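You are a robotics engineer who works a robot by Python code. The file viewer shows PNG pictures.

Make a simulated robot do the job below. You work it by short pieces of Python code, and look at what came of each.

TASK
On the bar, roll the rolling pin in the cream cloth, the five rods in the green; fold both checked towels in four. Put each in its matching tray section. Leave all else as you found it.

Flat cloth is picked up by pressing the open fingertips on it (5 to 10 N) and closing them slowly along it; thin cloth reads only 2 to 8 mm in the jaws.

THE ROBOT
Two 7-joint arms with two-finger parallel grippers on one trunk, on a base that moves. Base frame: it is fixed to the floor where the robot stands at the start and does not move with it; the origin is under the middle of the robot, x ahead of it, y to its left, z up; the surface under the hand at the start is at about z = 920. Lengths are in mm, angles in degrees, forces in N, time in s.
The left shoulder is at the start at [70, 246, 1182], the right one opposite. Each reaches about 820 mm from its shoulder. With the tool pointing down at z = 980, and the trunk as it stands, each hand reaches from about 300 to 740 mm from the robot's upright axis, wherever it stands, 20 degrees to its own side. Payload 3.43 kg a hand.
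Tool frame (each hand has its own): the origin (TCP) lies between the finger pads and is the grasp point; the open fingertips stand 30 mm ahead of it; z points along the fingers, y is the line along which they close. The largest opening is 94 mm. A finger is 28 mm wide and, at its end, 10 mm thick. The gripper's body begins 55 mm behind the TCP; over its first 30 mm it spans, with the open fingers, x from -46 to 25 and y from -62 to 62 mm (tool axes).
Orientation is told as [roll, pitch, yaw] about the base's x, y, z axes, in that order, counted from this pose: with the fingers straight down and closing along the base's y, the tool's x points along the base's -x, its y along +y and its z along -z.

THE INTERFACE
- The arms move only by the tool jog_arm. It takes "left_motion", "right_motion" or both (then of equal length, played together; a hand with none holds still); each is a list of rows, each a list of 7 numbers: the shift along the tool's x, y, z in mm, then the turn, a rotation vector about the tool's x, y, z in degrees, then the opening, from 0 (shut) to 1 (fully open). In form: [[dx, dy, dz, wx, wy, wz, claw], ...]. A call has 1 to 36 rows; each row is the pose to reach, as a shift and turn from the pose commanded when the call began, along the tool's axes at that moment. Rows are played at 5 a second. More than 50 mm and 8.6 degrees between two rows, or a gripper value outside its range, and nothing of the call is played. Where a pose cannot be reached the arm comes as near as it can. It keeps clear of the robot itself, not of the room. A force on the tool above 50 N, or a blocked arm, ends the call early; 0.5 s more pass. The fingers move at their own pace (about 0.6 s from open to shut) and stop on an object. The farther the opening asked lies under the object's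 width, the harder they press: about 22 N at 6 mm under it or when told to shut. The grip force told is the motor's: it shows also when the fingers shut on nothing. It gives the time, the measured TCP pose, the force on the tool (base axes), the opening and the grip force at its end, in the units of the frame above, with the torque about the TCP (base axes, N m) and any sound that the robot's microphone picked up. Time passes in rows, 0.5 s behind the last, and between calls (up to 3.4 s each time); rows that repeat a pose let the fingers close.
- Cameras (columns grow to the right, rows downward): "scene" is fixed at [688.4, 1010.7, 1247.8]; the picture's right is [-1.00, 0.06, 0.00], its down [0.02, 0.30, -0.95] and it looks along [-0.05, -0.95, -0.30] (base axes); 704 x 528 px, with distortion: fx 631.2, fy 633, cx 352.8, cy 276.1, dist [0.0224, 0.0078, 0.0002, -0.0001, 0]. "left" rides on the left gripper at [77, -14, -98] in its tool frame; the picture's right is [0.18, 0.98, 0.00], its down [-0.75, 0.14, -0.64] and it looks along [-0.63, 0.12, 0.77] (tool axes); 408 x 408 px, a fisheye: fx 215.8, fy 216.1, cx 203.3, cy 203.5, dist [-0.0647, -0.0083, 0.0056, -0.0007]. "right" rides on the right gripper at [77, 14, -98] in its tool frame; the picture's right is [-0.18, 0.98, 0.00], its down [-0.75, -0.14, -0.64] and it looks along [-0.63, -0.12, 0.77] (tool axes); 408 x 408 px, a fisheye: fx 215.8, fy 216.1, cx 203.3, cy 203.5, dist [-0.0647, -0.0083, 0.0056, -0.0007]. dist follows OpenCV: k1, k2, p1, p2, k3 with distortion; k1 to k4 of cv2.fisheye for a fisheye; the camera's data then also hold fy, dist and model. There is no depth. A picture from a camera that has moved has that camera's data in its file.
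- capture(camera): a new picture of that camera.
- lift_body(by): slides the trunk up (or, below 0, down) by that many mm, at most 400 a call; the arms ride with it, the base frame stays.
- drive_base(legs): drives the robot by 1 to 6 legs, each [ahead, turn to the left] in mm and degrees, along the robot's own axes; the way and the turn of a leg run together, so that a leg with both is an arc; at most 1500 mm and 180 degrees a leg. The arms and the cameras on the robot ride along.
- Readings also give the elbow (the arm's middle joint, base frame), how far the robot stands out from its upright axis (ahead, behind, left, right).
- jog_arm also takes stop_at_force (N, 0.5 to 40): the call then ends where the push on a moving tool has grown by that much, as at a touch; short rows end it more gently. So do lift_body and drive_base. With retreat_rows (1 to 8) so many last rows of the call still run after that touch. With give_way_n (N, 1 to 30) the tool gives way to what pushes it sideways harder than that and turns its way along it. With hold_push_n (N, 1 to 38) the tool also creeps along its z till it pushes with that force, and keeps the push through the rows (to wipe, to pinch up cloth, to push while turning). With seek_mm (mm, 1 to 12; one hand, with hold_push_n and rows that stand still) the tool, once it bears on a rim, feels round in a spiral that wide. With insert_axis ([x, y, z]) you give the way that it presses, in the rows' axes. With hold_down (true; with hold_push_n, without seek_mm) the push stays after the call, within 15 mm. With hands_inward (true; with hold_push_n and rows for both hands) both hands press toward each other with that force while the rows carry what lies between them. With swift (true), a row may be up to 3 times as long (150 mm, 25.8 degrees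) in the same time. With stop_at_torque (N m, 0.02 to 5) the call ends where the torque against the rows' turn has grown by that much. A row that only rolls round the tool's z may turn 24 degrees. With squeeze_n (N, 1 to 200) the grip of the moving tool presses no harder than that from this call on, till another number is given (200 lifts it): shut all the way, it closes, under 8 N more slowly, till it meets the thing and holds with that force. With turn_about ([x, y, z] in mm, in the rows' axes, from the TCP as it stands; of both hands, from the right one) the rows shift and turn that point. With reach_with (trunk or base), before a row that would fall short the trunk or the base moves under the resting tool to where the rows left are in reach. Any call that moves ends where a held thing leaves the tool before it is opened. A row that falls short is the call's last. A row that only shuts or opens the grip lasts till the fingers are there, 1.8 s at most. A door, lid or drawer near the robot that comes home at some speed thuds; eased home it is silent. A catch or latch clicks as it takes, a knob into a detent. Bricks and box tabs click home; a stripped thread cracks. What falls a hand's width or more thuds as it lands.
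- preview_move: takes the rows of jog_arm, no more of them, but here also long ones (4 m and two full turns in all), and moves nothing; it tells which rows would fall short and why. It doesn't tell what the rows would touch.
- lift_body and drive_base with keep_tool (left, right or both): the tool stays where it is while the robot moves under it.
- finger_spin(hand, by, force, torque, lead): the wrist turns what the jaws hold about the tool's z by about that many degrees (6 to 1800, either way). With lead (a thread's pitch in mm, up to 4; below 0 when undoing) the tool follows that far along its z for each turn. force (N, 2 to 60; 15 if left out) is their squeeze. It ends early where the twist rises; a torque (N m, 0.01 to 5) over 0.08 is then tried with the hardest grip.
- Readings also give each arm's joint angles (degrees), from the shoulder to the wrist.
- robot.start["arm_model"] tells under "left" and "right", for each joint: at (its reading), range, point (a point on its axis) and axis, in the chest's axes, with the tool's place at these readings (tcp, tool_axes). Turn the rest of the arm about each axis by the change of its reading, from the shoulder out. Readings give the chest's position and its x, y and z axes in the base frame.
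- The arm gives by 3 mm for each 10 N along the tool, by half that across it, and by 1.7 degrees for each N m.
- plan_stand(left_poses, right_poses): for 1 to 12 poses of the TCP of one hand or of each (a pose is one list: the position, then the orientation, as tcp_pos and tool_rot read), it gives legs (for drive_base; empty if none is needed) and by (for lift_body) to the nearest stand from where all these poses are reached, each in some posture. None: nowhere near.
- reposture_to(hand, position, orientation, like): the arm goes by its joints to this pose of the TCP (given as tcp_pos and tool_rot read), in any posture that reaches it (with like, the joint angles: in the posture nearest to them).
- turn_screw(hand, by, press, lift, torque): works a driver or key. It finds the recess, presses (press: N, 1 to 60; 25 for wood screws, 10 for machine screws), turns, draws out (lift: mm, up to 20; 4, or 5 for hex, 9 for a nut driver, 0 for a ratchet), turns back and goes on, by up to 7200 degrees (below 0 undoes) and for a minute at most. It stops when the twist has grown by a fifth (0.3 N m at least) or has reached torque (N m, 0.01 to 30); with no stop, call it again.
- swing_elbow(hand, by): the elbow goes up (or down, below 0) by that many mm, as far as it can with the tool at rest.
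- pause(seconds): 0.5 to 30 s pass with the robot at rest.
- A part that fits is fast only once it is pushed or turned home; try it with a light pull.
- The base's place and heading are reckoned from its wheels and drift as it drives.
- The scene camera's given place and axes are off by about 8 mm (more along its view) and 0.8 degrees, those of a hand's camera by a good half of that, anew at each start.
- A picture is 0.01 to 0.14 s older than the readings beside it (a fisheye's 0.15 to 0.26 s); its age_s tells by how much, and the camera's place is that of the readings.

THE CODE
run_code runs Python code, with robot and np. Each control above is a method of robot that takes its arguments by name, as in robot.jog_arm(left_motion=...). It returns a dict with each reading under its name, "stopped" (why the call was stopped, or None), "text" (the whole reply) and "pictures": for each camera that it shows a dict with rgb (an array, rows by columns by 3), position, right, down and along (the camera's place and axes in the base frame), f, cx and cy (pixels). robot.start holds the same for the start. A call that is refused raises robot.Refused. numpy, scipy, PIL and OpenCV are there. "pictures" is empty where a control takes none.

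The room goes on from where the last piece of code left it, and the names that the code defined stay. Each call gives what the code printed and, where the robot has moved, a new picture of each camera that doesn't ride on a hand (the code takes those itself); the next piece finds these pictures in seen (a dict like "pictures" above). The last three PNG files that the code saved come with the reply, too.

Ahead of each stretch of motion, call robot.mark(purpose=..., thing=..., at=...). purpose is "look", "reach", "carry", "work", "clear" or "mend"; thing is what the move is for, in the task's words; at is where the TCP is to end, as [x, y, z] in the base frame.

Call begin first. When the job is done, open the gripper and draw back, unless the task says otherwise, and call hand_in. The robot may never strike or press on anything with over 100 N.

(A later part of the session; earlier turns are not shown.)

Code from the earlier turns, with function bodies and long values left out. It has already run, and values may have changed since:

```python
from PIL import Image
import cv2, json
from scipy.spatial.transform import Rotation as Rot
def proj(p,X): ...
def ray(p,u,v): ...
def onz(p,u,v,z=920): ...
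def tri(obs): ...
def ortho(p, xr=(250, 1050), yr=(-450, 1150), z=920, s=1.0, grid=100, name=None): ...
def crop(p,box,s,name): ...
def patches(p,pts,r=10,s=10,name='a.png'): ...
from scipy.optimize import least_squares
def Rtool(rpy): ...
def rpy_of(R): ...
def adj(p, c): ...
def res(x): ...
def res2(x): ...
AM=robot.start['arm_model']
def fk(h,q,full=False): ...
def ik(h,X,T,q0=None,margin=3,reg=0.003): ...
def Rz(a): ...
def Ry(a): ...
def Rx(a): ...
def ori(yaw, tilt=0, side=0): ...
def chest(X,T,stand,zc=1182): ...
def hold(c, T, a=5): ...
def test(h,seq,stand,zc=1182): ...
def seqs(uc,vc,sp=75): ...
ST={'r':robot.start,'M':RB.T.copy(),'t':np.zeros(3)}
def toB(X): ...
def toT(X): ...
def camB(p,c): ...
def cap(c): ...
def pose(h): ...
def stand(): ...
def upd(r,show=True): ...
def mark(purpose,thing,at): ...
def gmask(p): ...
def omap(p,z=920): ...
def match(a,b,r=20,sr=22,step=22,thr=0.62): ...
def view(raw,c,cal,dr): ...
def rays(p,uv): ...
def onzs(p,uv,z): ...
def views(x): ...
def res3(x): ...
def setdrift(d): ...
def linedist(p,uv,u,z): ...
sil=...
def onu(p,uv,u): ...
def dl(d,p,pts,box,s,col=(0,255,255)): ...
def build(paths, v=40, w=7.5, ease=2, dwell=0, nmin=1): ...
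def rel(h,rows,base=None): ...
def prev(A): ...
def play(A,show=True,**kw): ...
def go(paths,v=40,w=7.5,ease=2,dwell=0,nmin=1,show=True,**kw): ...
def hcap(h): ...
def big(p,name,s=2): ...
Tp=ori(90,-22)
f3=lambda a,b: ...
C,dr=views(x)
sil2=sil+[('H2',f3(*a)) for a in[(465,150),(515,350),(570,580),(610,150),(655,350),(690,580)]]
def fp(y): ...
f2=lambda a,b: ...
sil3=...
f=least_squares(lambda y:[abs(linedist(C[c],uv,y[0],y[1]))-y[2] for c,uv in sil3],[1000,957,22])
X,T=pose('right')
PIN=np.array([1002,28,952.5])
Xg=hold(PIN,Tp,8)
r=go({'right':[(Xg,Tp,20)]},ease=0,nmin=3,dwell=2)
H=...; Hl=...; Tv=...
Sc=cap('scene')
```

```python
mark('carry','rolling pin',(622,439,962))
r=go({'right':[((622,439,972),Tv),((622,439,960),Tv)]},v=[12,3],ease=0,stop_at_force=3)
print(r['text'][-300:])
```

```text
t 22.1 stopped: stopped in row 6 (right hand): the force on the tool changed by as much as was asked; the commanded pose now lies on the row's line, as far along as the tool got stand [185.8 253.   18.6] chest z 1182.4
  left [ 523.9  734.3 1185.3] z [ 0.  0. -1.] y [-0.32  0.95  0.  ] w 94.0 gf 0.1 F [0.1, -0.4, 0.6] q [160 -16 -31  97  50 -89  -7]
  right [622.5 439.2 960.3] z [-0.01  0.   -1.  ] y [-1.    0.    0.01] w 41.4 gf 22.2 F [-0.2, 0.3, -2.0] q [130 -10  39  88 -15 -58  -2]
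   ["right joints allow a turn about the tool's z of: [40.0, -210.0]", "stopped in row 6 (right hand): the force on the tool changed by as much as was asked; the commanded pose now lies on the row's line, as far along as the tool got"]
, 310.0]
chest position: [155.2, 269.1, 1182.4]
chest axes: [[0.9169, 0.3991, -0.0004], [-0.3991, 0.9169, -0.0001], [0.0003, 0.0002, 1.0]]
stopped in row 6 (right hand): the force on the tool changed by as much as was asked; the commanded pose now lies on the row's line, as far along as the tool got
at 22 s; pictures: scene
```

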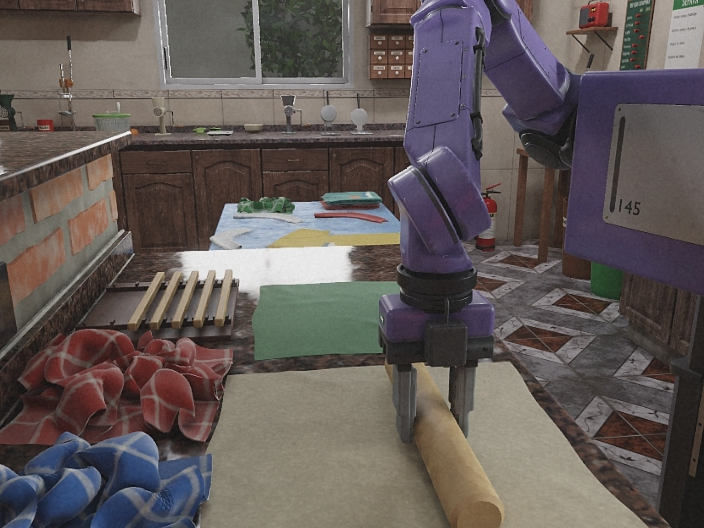

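```python
X,T=pose('right')
mark('clear','rolling pin',X+[0,0,45])
go({'right':[(X+[0,0,-0.7],Tv,56)]},ease=0,nmin=3,show=False)
TR_=ori(90);TL_=ori(-90)
mark('reach','cream cloth',(522,360,950))
XL,TL0=pose('left')
A=build({'right':[(X+[0,0,42],Tv,56),((570,400,1010),TR_,50),((522,360,975),TR_,44)],
         'left':[((524,690,1150),ori(0),90),((525,560,1050),ori(-70),60),((525,518,975),TL_,44)]},v=45,w=8)
print(len(A['left']),prev(A))
play(A)
H=hcap('right');Hl=hcap('left')
def two(a,b,name='a.png',s=2):
    W=Image.new('RGB',(816*s,408*s))
    for i,p in enumerate((a,b)): W.paste(Image.fromarray(p['rgb']).resize((408*s,408*s),Image.LANCZOS),(408*s*i,0))
    W.save(name); return W
two(Hl,H)
ortho(Hl,xr=(440,850),yr=(250,650),s=2,grid=50,name='b.png');ortho(H,xr=(440,850),yr=(250,650),s=2,grid=50,name='c.png')
```

```text
16 left hand would fall short: row 10 (row 10: the arm would meet the robot's body; short by 6.0 mm and 3.0 degrees; another posture of the arm reaches the last pose; with reach_with the robot looks for a place from which the rows are in reach)
t 26.1 stopped: None stand [185.8 253.   18.6] chest z 1181.8
  left [ 525.3  600.5 1088.4] z [-0.  0. -1.] y [0.75 0.66 0.  ] w 68.0 gf 0.1 F [-0.4, -0.7, 0.2] q [170 -19  -4 118  41 -65 -64]
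  right [ 591.6  417.3 1009.6] z [-0.  0. -1.] y [-1.  0.  0.] w 53.4 gf 0.1 F [-0.2, 0.3, 0.1] q [140  -5  42  98 -12 -60   1]
   ["left hand out of reach, approached as far as the arm can: row 10 (row 10: the arm would meet the robot's body; short by 6.0 mm and 3.0 degrees)", "left joints allow a turn about the tool's z of: [110.0, 0.0]", "right joints allow a turn about the tool's z of: [50.0, -250.0]"]
at 26 s; pictures: scene, a.png, b.png, c.png
```

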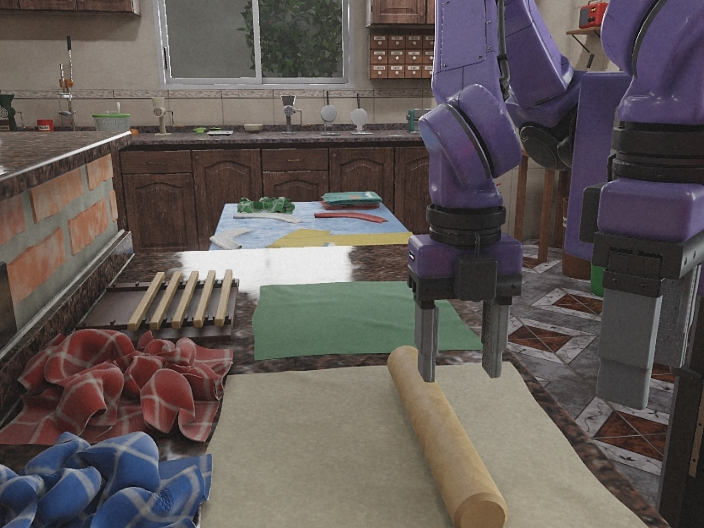

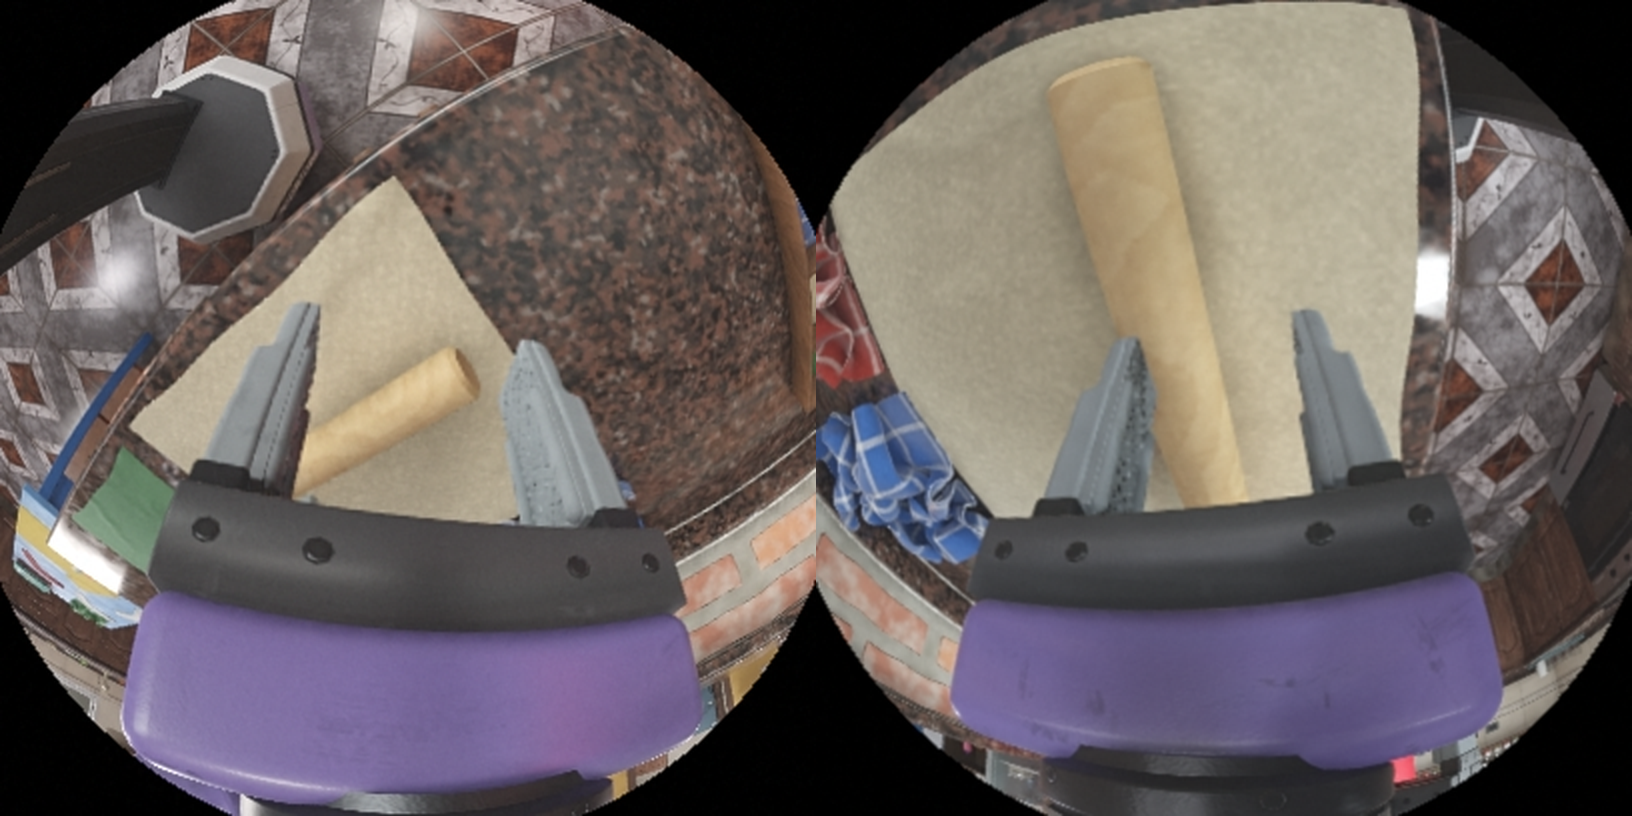

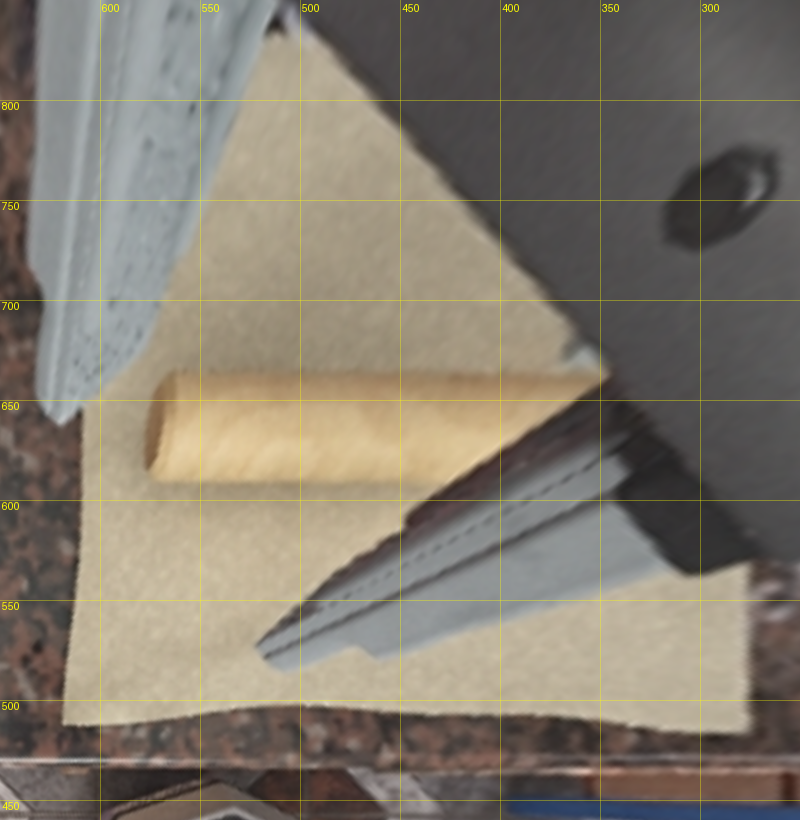

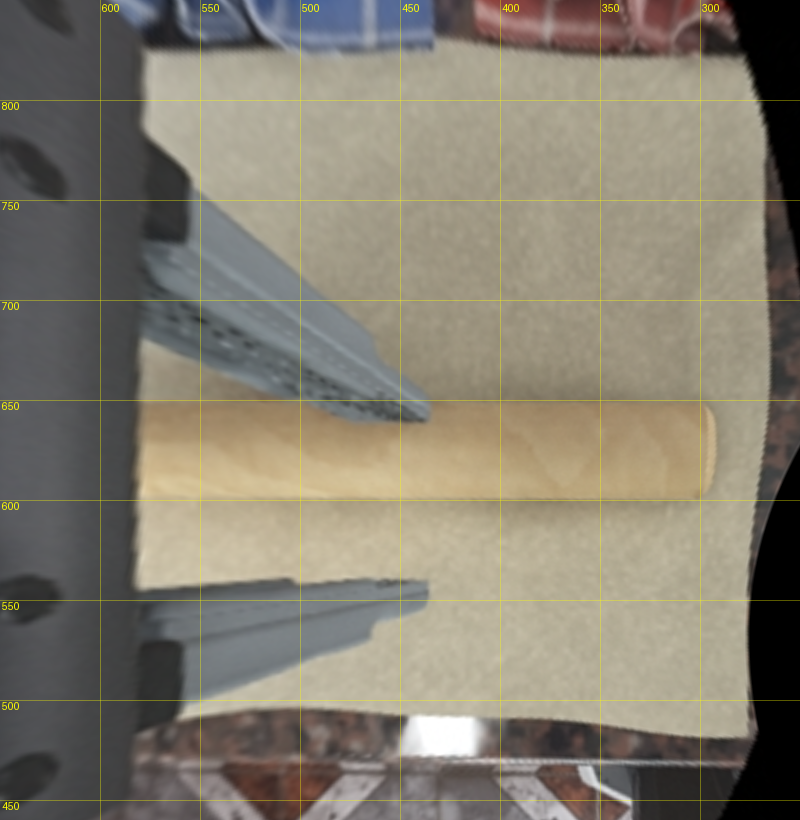

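```python
def margin(h,q):
    rg=np.array(AM[h]['range']); return np.minimum(q-rg[:,0],rg[:,1]-q)
def sweep(h,X,T,q0,q2s=(-10,0,15,30,45,60,80),st=None):
    Xc,Tc=chest(X,T,st or stand(),ST['r']['chest position'][2]); rg=np.array(AM[h]['range']); q=np.array(q0,float)
    for q2 in q2s:
        def f(y):
            x_,t=fk(h,y); return np.r_[x_-Xc,np.degrees(Rot.from_matrix(t@Tc.T).as_rotvec())*3,(y[1]-q2)*0.5]
        s=least_squares(f,np.clip(q,rg[:,0]+1,rg[:,1]-1),bounds=(rg[:,0],rg[:,1])); q=s.x
        print('   ',np.round(q).astype(int),'err',round(np.linalg.norm(s.fun[:6])),'elbow',np.round(fk(h,q,True)[2][3]),'margin',round(margin(h,q).min()))
for h,yaw,vv in(('left',-90,518),('right',90,360)):
    for nme,X,T in[('pinch',(525,vv,950),ori(yaw))]+[(t,hold((622,vv,941),ori(yaw,t)),ori(yaw,t)) for t in(-40,40)]:
        print(h,nme); sweep(h,X,T,ST['r'][h+'_joint angles'],q2s=(-10,10,30,50,70))
```

```text
left pinch
    [152 -10  14 123  13 -33 -87] err 0 elbow [227. 189. 238.] margin 13
    [146  10  23 123 -29 -40 -50] err 0 elbow [254. 285. 222.] margin 21
    [134  30  37 123 -51 -59 -26] err 0 elbow [274. 376. 162.] margin 21
    [ 94  50  78 123 -63 -98  -6] err 0 elbow [278. 449.   9.] margin 21
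    [  83   51   90  123  -63 -106   -3] err 1 elbow [273. 453. -25.] margin 21
left -40
    [150 -10  14 130 -12  25 -92] err 0 elbow [237. 189. 232.] margin 13
    [ 144   10   21  130   19   29 -140] err 0 elbow [262. 286. 215.] margin 14
    [ 135   28   30  130   30   41 -172] err 0 elbow [274. 369. 167.] margin 0
    [ 134   30   31  130   28   42 -172] err 3 elbow [274. 376. 162.] margin 0
    [ 133   31   31  131   26   42 -172] err 5 elbow [274. 382. 157.] margin 0
left 40
    [ 109  -10   19   50   30 -125  -41] err 0 elbow [347. 186.  64.] margin 13
    [  86    9   83   50    2 -164    9] err 0 elbow [359. 262. -26.] margin 0
    [  85   10   84   51    1 -164   10] err 2 elbow [359. 267. -28.] margin 0
    [  84   11   86   52    0 -164   11] err 4 elbow [358. 272. -30.] margin 0
    [  84   12   87   54   -1 -164   12] err 6 elbow [358. 275. -32.] margin 0
right pinch
    [147 -10  39 118 -15 -38  -2] err 0 elbow [ 242. -177.  224.] margin 13
    [127  10  53 118 -49 -60  31] err 0 elbow [ 313. -273.  158.] margin 26
    [  82   25   90  118  -63 -110   57] err 0 elbow [ 341. -343.  -40.] margin 26
    [  82   26   90  118  -63 -109   56] err 2 elbow [ 341. -345.  -40.] margin 26
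    [  82   26   90  119  -63 -109   56] err 3 elbow [ 340. -347.  -40.] margin 25
right -40
    [140 -10  44 121 -81 -62  68] err 0 elbow [ 267. -176.  202.] margin 13
    [116  10  58 121 -86 -95  72] err 0 elbow [ 338. -272.  111.] margin 23
    [  73   22   90  121  -91 -140   73] err 1 elbow [ 336. -330.  -82.] margin 23
    [  73   23   90  121  -91 -139   73] err 2 elbow [ 336. -332.  -82.] margin 23
    [  73   23   90  122  -92 -138   72] err 4 elbow [ 335. -334.  -81.] margin 22
right 40
    [121 -10  16  72  45 -98 -29] err 0 elbow [ 328. -188.  121.] margin 13
    [109  10  45  72  11 -99  -8] err 0 elbow [ 350. -276.   74.] margin 33
    [  81   21   90   72  -17 -122   23] err 1 elbow [ 347. -324.  -41.] margin 42
    [  81   22   90   73  -17 -121   23] err 2 elbow [ 346. -326.  -41.] margin 43
    [  82   22   90   74  -18 -120   22] err 4 elbow [ 346. -329.  -41.] margin 44
at 26 s; pictures: none, as the robot has not moved
```

```python
def pv(paths):
    return robot.preview_move(**{h+'_motion':rel(h,[(np.array(a[0],float),a[1],0.5) for a in p]) for h,p in paths.items()})['text']
def stroke(h,uc,vv,zc,ts,a=4):
    yaw=90 if h=='right' else -90
    return [(hold((uc,vv,zc),ori(yaw,t),a),ori(yaw,t)) for t in ts]
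sl=[((530,600,1000),ori(-50)),((528,560,985),ori(-70)),((526,520,975),ori(-90)),((526,520,950),ori(-90)),((560,520,1010),ori(-90,10)),((660,520,990),ori(-90,35))]+stroke('left',622,520,941,(0,-38,0,38,0,-38))
print(pv({'left':sl}))
sr=[((560,400,1000),ori(90)),((540,380,985),ori(90)),((522,360,975),ori(90)),((522,360,950),ori(90)),((560,360,1010),ori(90,10)),((660,360,990),ori(90,35))]+stroke('right',622,360,941,(0,-38,0,38,0,-38))
print(pv({'right':sr}))
print(ST['r']['left_elbow'],ST['r']['right_elbow'])
```

```text
every row is in reach
every row is in reach
[230.0, 470.0, 1447.0] [482.0, 194.0, 1388.0]
at 26 s; pictures: scene
```

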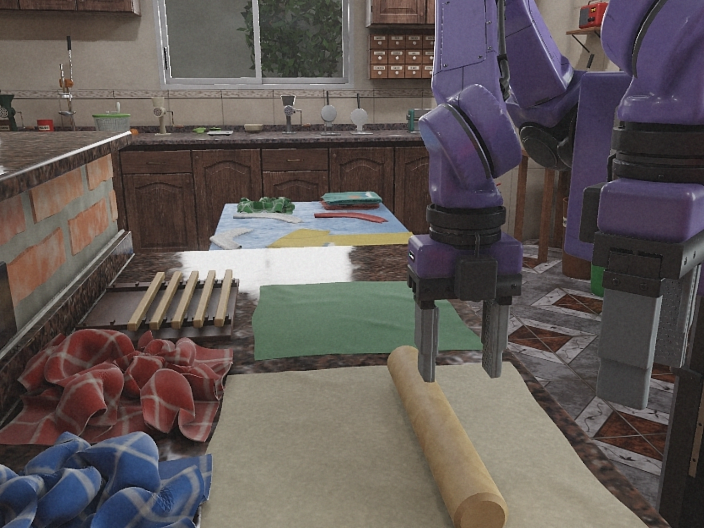

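```python
def safe(paths,**kw):
    bk={k:kw.pop(k) for k in('v','w','ease','dwell','nmin') if k in kw}
    A=build(paths,**bk); t=prev(A)
    if t.strip()!='every row is in reach': print('NOT PLAYED:',t); return None
    return play(A,**kw)
mark('reach','cream cloth',(517,360,950))
r=safe({'left':[((530,585,1015),ori(-58),55),((526,540,975),ori(-82),42),((523,520,957),TL_,40)],
        'right':[((560,395,1003),TR_,48),((527,368,978),TR_,42),((517,360,957),TR_,40)]},v=35)
H=hcap('right');Hl=hcap('left');two(Hl,H)
```

```text
t 28.4 stopped: None stand [185.8 253.   18.6] chest z 1182.2
  left [522.8 518.8 957.3] z [ 0. -0. -1.] y [1. 0. 0.] w 39.2 gf 0.2 F [0.1, -0.3, 0.4] q [154 -10  14 123  14 -34 -87]
  right [517.4 359.2 956.5] z [ 0.01 -0.   -1.  ] y [-1.    0.   -0.01] w 39.4 gf 0.0 F [0.0, 0.3, 0.3] q [147  -8  42 119 -20 -40   4]
   ["left joints allow a turn about the tool's z of: [160.0, -30.0]", "right joints allow a turn about the tool's z of: [50.0, -220.0]"]
at 28 s; pictures: scene, a.png
```

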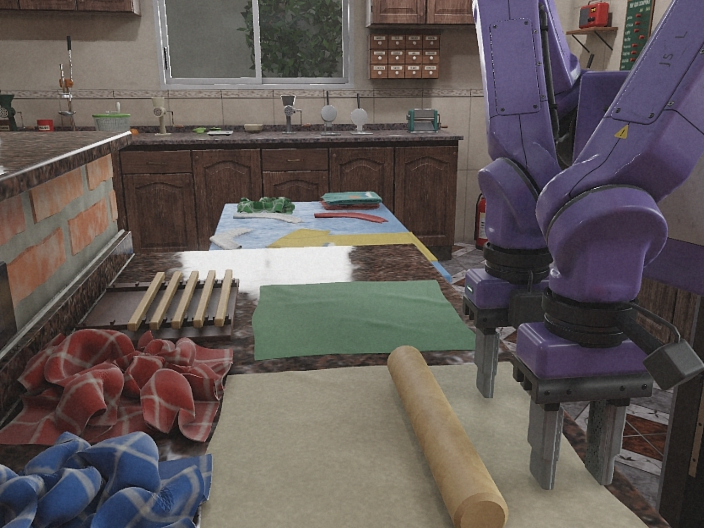

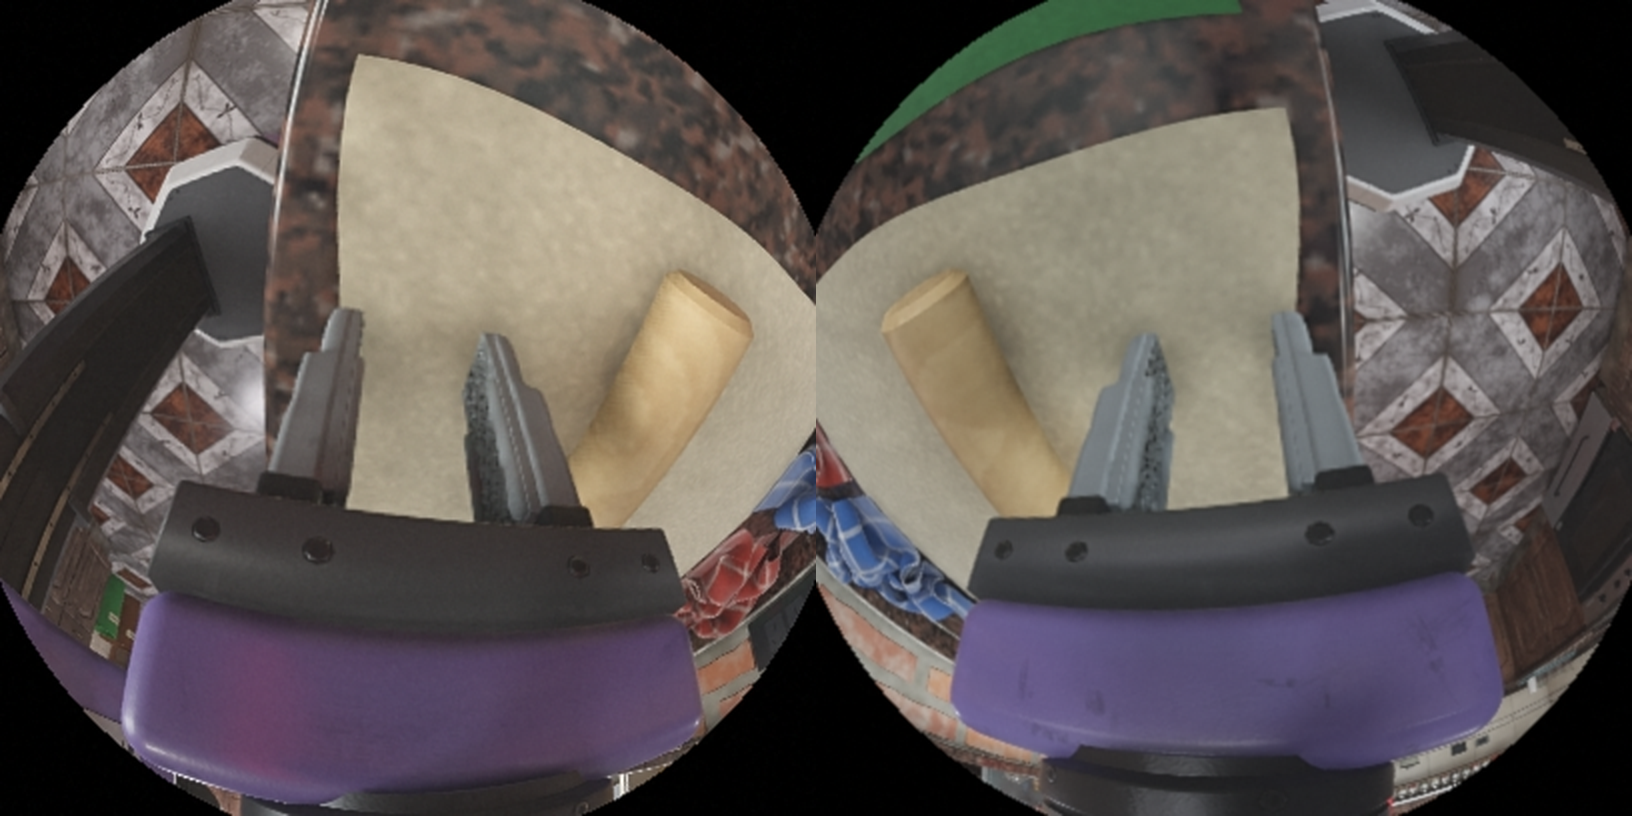

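```python
def pinch(hands,shift,w0,n0=5,n1=10,n2=2,F=7,down=4):
    A={}
    for h in hands:
        X,T=pose(h); X=X+T[:,2]*down; sh=np.array(shift[h] if isinstance(shift,dict) else shift,float)
        rows=[(X,T,w0/94)]*n0+[(X+sh*k/n1,T,w0/94*(1-k/n1)) for k in range(1,n1+1)]
        A[h]=rows+[rows[-1]]*n2
    return play(A,hold_push_n=F)
mark('work','cream cloth',(537,360,949))
r=pinch(['left','right'],(18,0,0),40)
H=hcap('right');Hl=hcap('left');two(Hl,H)
```

```text
t 32.0 stopped: None stand [185.8 253.   18.6] chest z 1182.3
  left [540.  519.  950.7] z [ 0.  0. -1.] y [1. 0. 0.] w 2.0 gf 12.9 F [-1.8, 0.3, 7.3] q [151 -11  14 119  14 -35 -86]
  right [533.8 359.4 951.2] z [ 0.  0. -1.] y [-1.  0. -0.] w 2.0 gf 12.3 F [-1.6, 0.1, 7.2] q [144  -7  39 117 -21 -40   2]
   ["left joints allow a turn about the tool's z of: [160.0, -30.0]", "right joints allow a turn about the tool's z of: [40.0, -220.0]"]
at 32 s; pictures: scene, a.png
```

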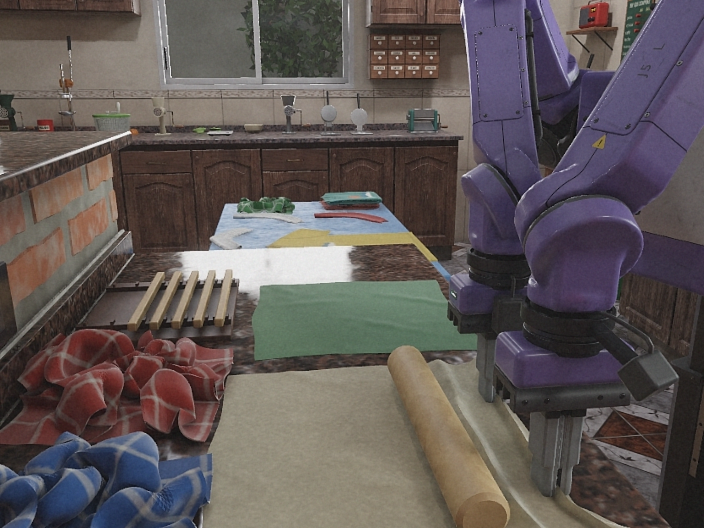

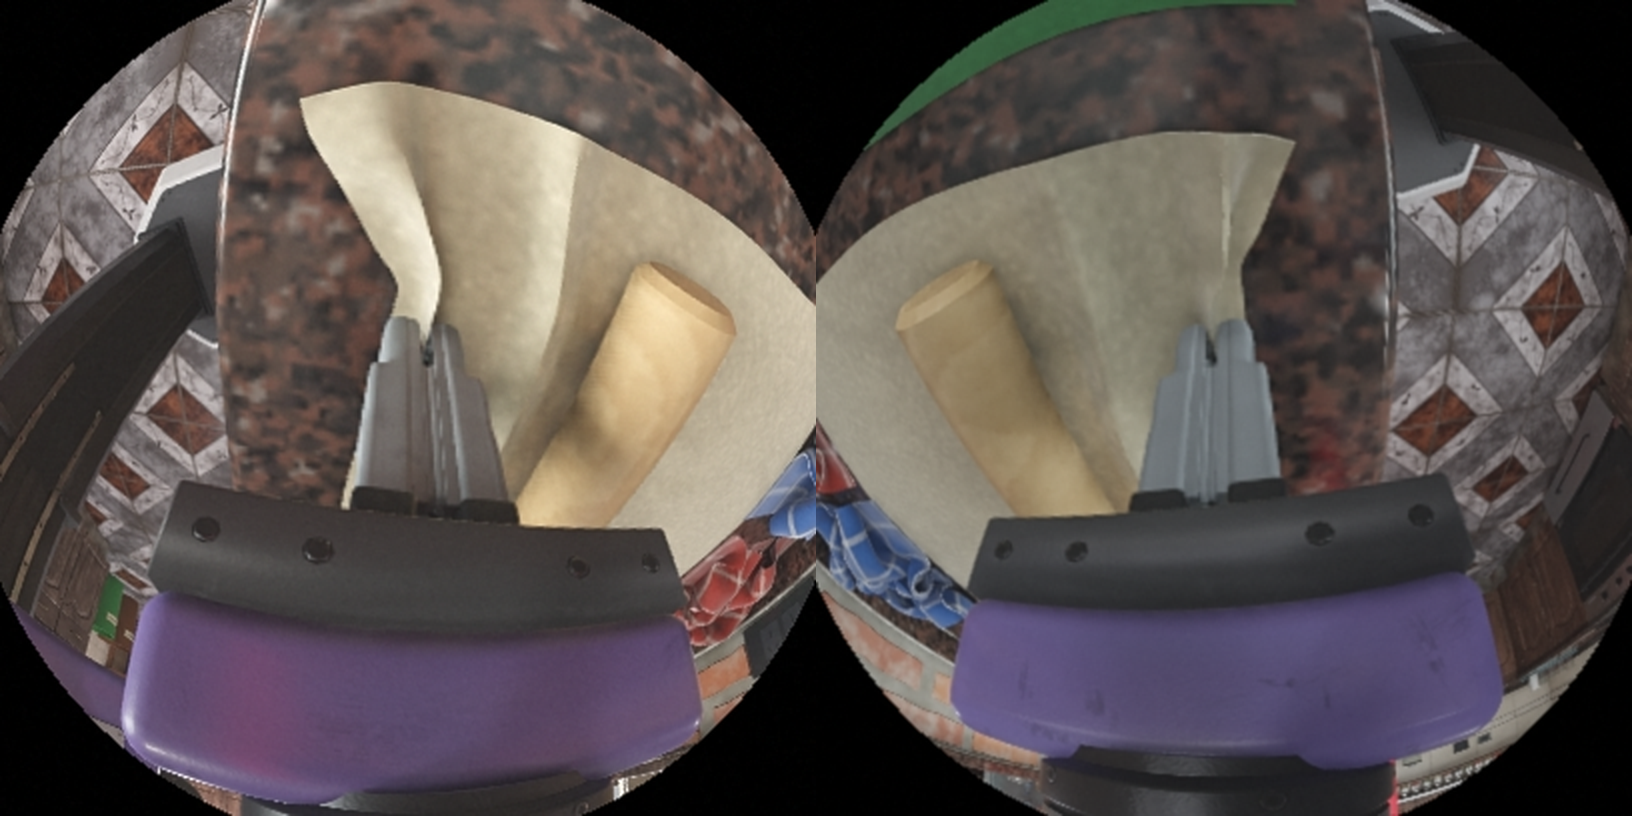

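```python
def tip(h,u,vv,z,t):
    T=ori(90 if h=='right' else -90,t); return (np.array([u,vv,z])-30*T[:,2],T)
VV={'left':519,'right':359.5}
arc=[(543,945,0),(562,975,3),(598,992,12),(628,984,22),(644,971,30)]
mark('work','cream cloth',tip('right',644,359.5,971,30)[0])
r=safe({h:[tip(h,u,VV[h],z,t)+(0,) for u,z,t in arc] for h in VV},v=16,w=5,ease=1)
H=hcap('right');Hl=hcap('left');two(Hl,H); crop(cap('scene'),(300,300,600,528),4,'b.png')
```

```text
t 34.9 stopped: None stand [185.8 253.   18.6] chest z 1182.7
  left [659.4 519.  994.2] z [-0.5  -0.01 -0.87] y [ 0.87 -0.   -0.5 ] w 2.0 gf 12.6 F [1.7, -2.6, 0.8] q [ 118  -13   13   55   32 -112  -52]
  right [660.  359.5 994.6] z [-0.5  -0.   -0.87] y [-0.87 -0.    0.5 ] w 2.0 gf 12.6 F [-1.0, 2.3, 0.5] q [119   8  40  76  10 -93 -11]
   ["left joints allow a turn about the tool's z of: [180.0, -70.0]", "right joints allow a turn about the tool's z of: [180.0, -230.0]"]
at 35 s; pictures: scene, a.png, b.png
```

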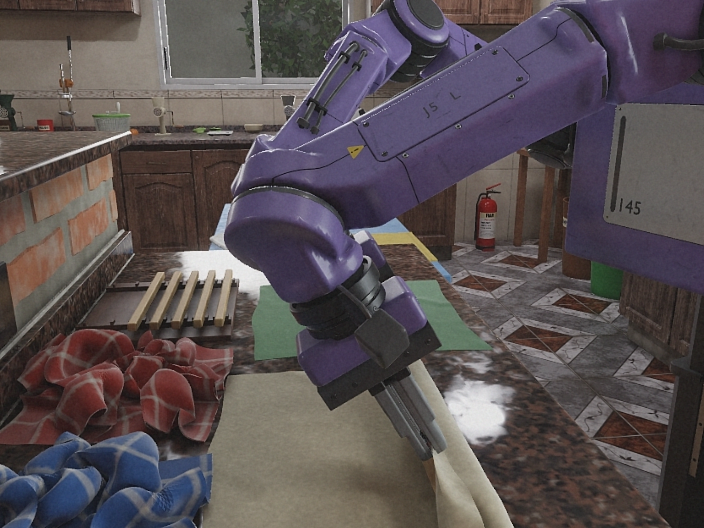

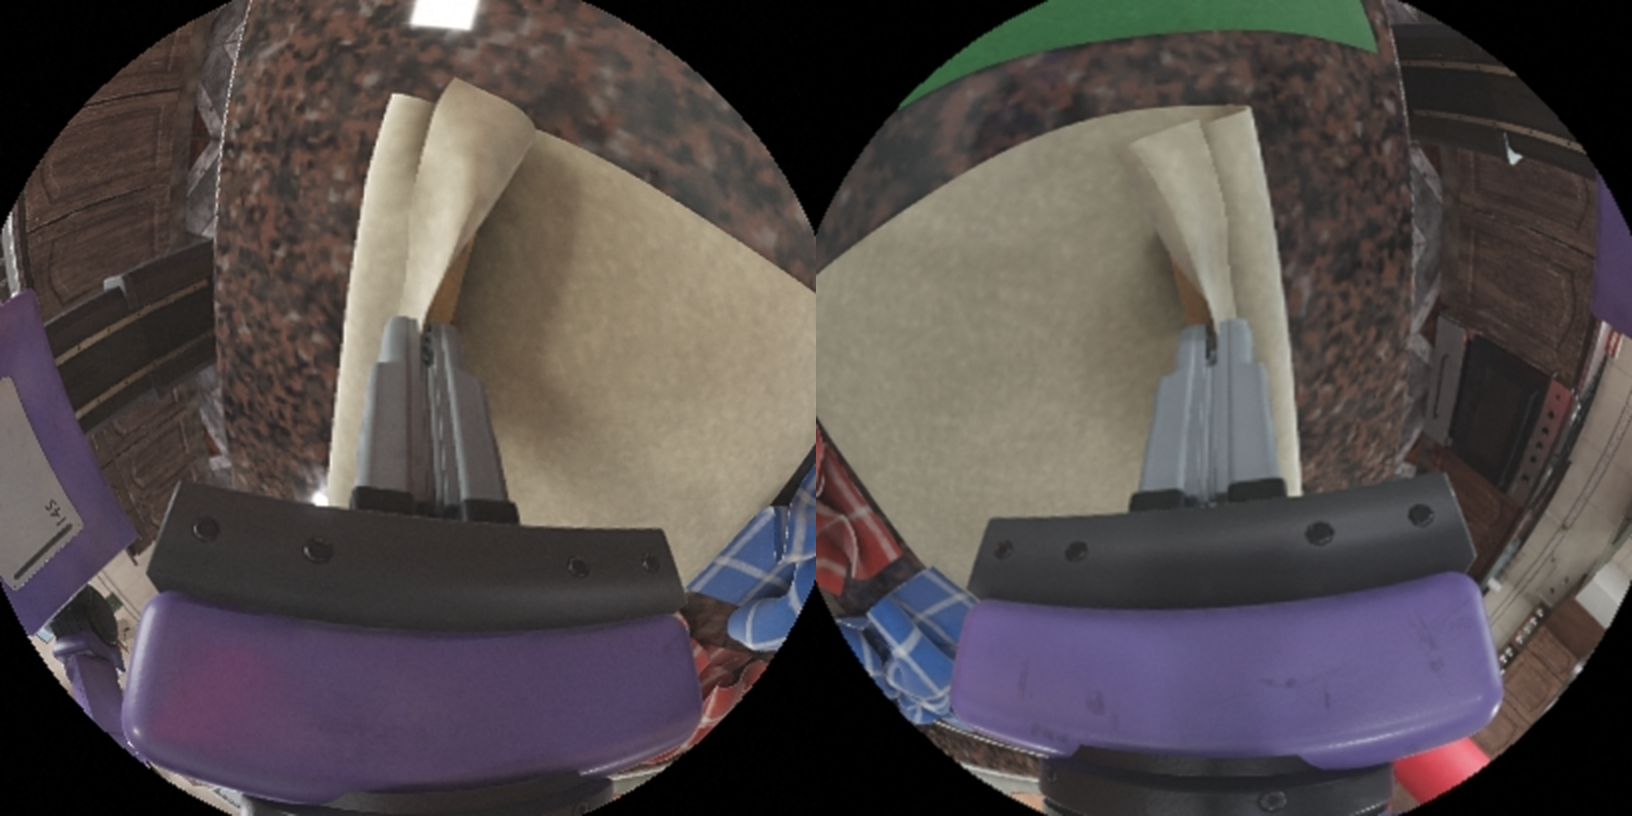

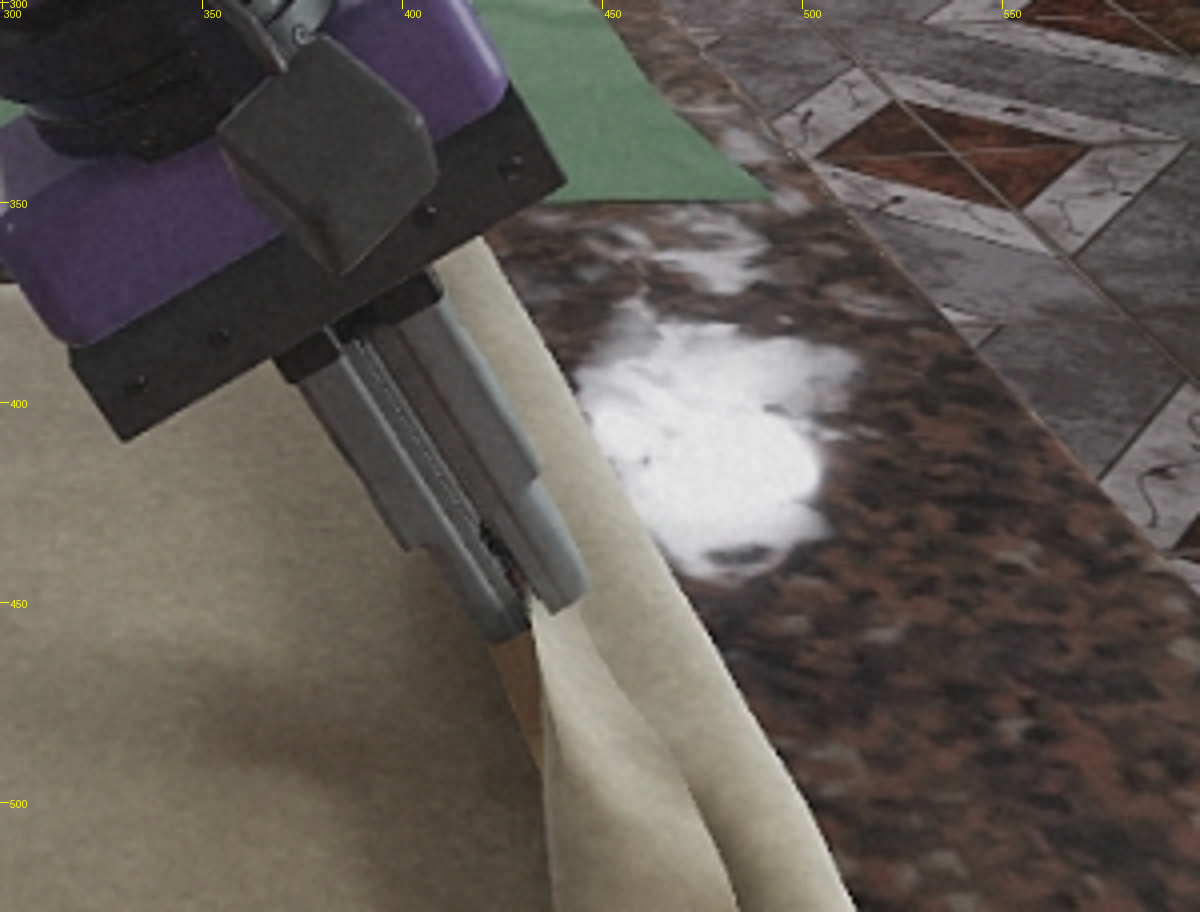

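```python
mark('work','cream cloth',tip('right',657,359.5,953,30)[0])
r=safe({h:[tip(h,653,VV[h],964,30)+(0,),tip(h,658,VV[h],951,30)+(0,)] for h in VV},v=10,w=5,ease=1,show=False)
two(hcap('left'),hcap('right'),'b.png')
mark('clear','cream cloth',tip('right',650,359.5,990,15)[0])
r=safe({h:[tip(h,668,VV[h],947,30)+(22,),tip(h,680,VV[h],964,28)+(40,),tip(h,655,VV[h],992,12)+(62,)] for h in VV},v=[4,12,20],w=6,ease=1)
H=hcap('right');Hl=hcap('left');two(Hl,H); crop(cap('scene'),(300,300,600,528),4,'c.png')
```

```text
t 38.3 stopped: None stand [185.8 253.   18.6] chest z 1181.9
  left [ 660.8  519.5 1021.6] z [-0.2   0.01 -0.98] y [ 0.98 -0.   -0.2 ] w 62.2 gf 0.2 F [0.8, -1.0, 1.4] q [135  -9  16  77  17 -82 -64]
  right [ 661.2  360.  1020.9] z [-0.21  0.   -0.98] y [-0.98 -0.    0.21] w 62.0 gf 0.1 F [-0.3, 0.3, 0.2] q [132   7  38  89  -4 -76 -10]
   ["left joints allow a turn about the tool's z of: [190.0, -40.0]", "right joints allow a turn about the tool's z of: [120.0, -230.0]"]
at 38 s; pictures: scene, b.png, a.png, c.png
```

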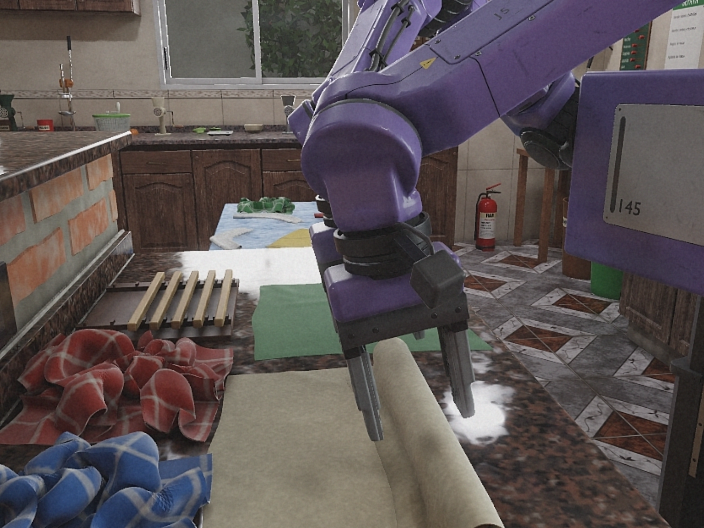

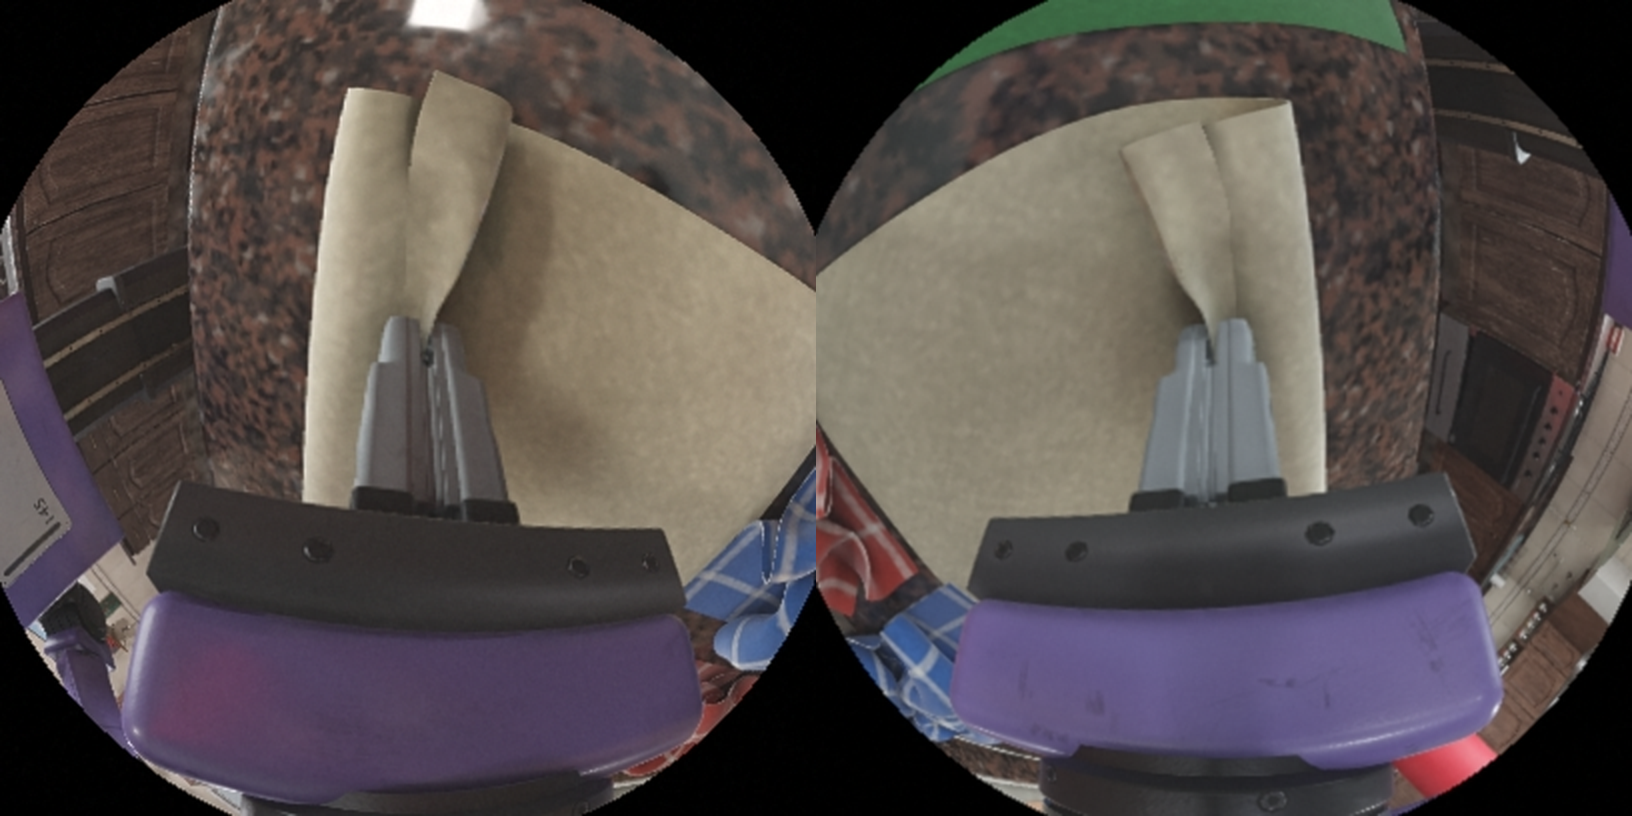

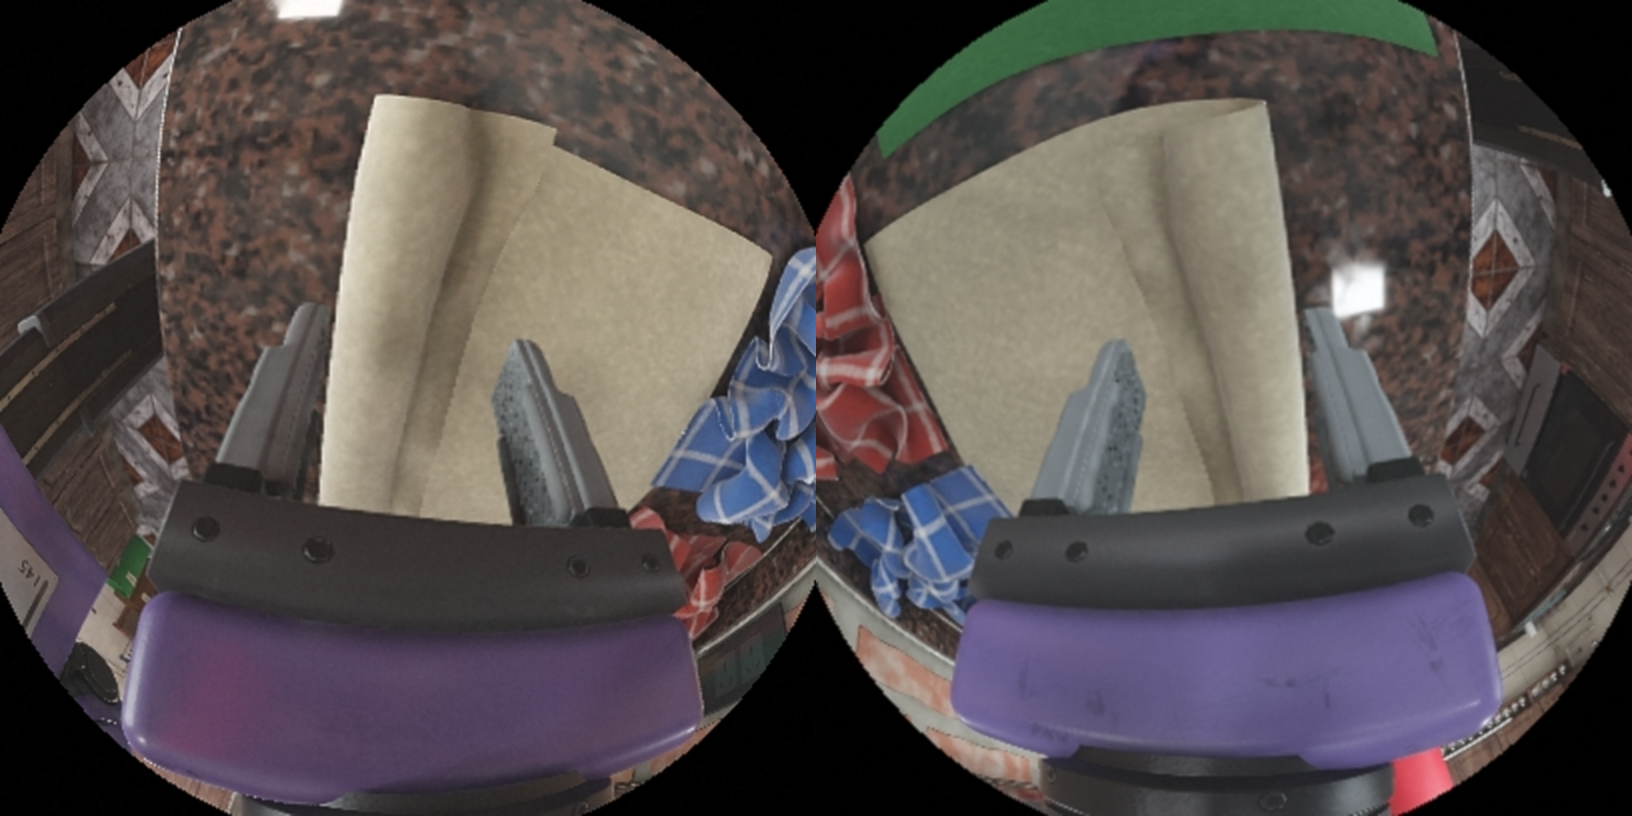

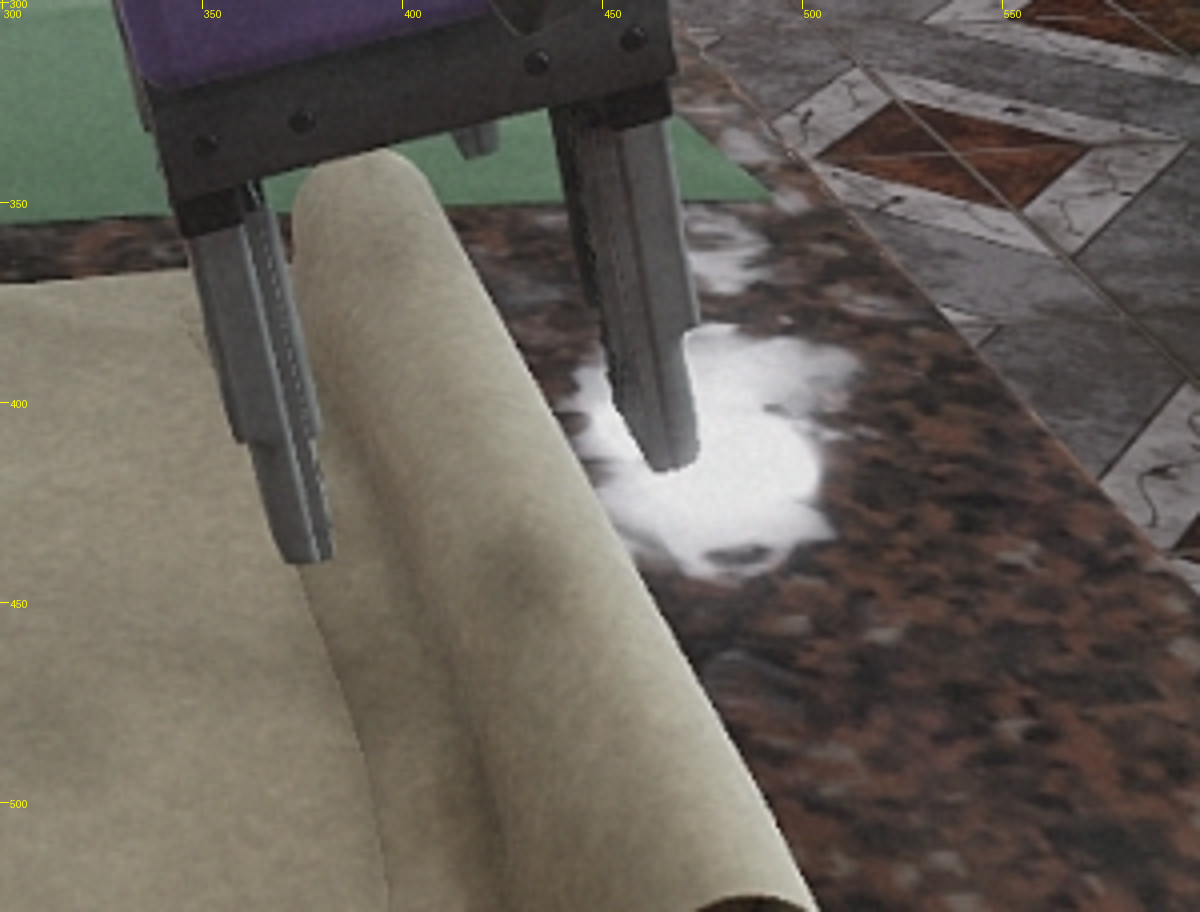

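```python
def cmask(p,col):
    a=cv2.GaussianBlur(p['rgb'].astype(np.float32),(0,0),0.8); R,G,B=a[...,0],a[...,1],a[...,2]
    if col=='cream': return (G>95)&(G>0.86*R)&(G<1.06*R)&(B<0.9*G)&(B>0.6*G)
    if col=='green': return (G>R*1.2)&(G>B*1.1)&(G>35)
def backedge(p,col,vs,zc,u0,u1):
    # first u (coming from the robot's side) at which the plane z=zc shows the cloth; gives the tangent ray
    m=cmask(p,col).astype(np.float32); out=[]
    for vv in vs:
        us=np.arange(u0,u1,0.25); X=np.c_[us,np.full_like(us,vv),np.full_like(us,zc)]; uv=proj(p,X).astype(np.float32)
        s=cv2.remap(m,uv[:,0:1],uv[:,1:2],cv2.INTER_LINEAR)[:,0]; s2=np.convolve(s,np.ones(24)/24,'same')
        k=np.argmax(s2>0.5); d=X[k]-p['position']; out.append((vv,us[k],np.hypot(d[0],d[2])/abs(d[2])))
    return np.array(out)
def rollu(p,col,vs,zc,R,u0=540,u1=700):
    e=backedge(p,col,vs,zc,u0,u1); return np.round(e[:,1]+R*e[:,2],1)
print('L',rollu(Hl,'cream',[600,570,540,520,490,450,400],943,23.5))
print('R',rollu(H,'cream',[280,310,340,360,390,430,480],943,23.5))
print('far corners',onz(Hl,*f2(771,256),921),onz(H,*f2(866-816,242),921),'lip',onz(Hl,*f2(556,129),922),onz(Hl,*f2(470,300),922))
```

```text
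L [644.9 642.8 643.2 643.5 643.5 643.5 643.7]
R [638.3 639.3 640.  640.5 641.9 644.3 651.1]
far corners [827.39 607.32 921.  ] [819.26 266.22 921.  ] lip [689.56 611.68 922.  ] [673.36 514.83 922.  ]
at 38 s; pictures: none, as the robot has not moved
```

```python
def gp(h,uc,zc,t,a,off=0,w=None,vv=None):
    # hand at tilt t round the roll's axis (uc,zc); off>0 shifts it toward the front finger
    T=ori(90 if h=='right' else -90,t); e=Ry(t)@np.array([1.,0,0])
    return (hold((uc,VV[h] if vv is None else vv,zc),T,a)+e*off,T,w)
def both(f): return {h:f(h) for h in('left','right')}
def cat(*As): return {h:sum((A[h] for A in As),[]) for h in As[0]}
def rows(f): return {h:[(a[0],a[1],a[2]/94) for a in f(h)] for h in('left','right')}
def chk(A):
    t=prev(A)
    if t.strip()!='every row is in reach': print('NOT PLAYED:',t); return False
    return True
uc,zc=642,943
mark('reach','rolling pin in the cream cloth',gp('right',uc,zc,-35,3)[0])
A=build(both(lambda h:[gp(h,uc,zc,-15,-32,2,64),gp(h,uc,zc,-32,-12,3,62),gp(h,uc,zc,-35,0,3,60)]),v=20,ease=1)
A=cat(A,rows(lambda h:[gp(h,uc,zc,-35,2,1.5,48),gp(h,uc,zc,-35,3,0,30),gp(h,uc,zc,-35,3,0,30)]))
if chk(A): play(A)
two(hcap('left'),hcap('right'),'b.png')
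```

```text
t 41.2 stopped: None stand [185.8 253.   18.6] chest z 1182.4
  left [626.2 517.9 970.5] z [ 0.58 -0.   -0.81] y [ 0.81 -0.    0.58] w 40.8 gf 22.2 F [-2.7, 0.4, 8.3] q [150  -9  15 124  -9  12 -89]
  right [626.2 359.1 969.8] z [ 0.59 -0.   -0.81] y [-0.81  0.   -0.59] w 41.8 gf 22.4 F [3.1, -1.6, 8.5] q [146 -12  39 118 -74 -49  54]
   ["left joints allow a turn about the tool's z of: [60.0, -360.0]", "right joints allow a turn about the tool's z of: [20.0, -230.0]"]
at 41 s; pictures: scene, b.png
```

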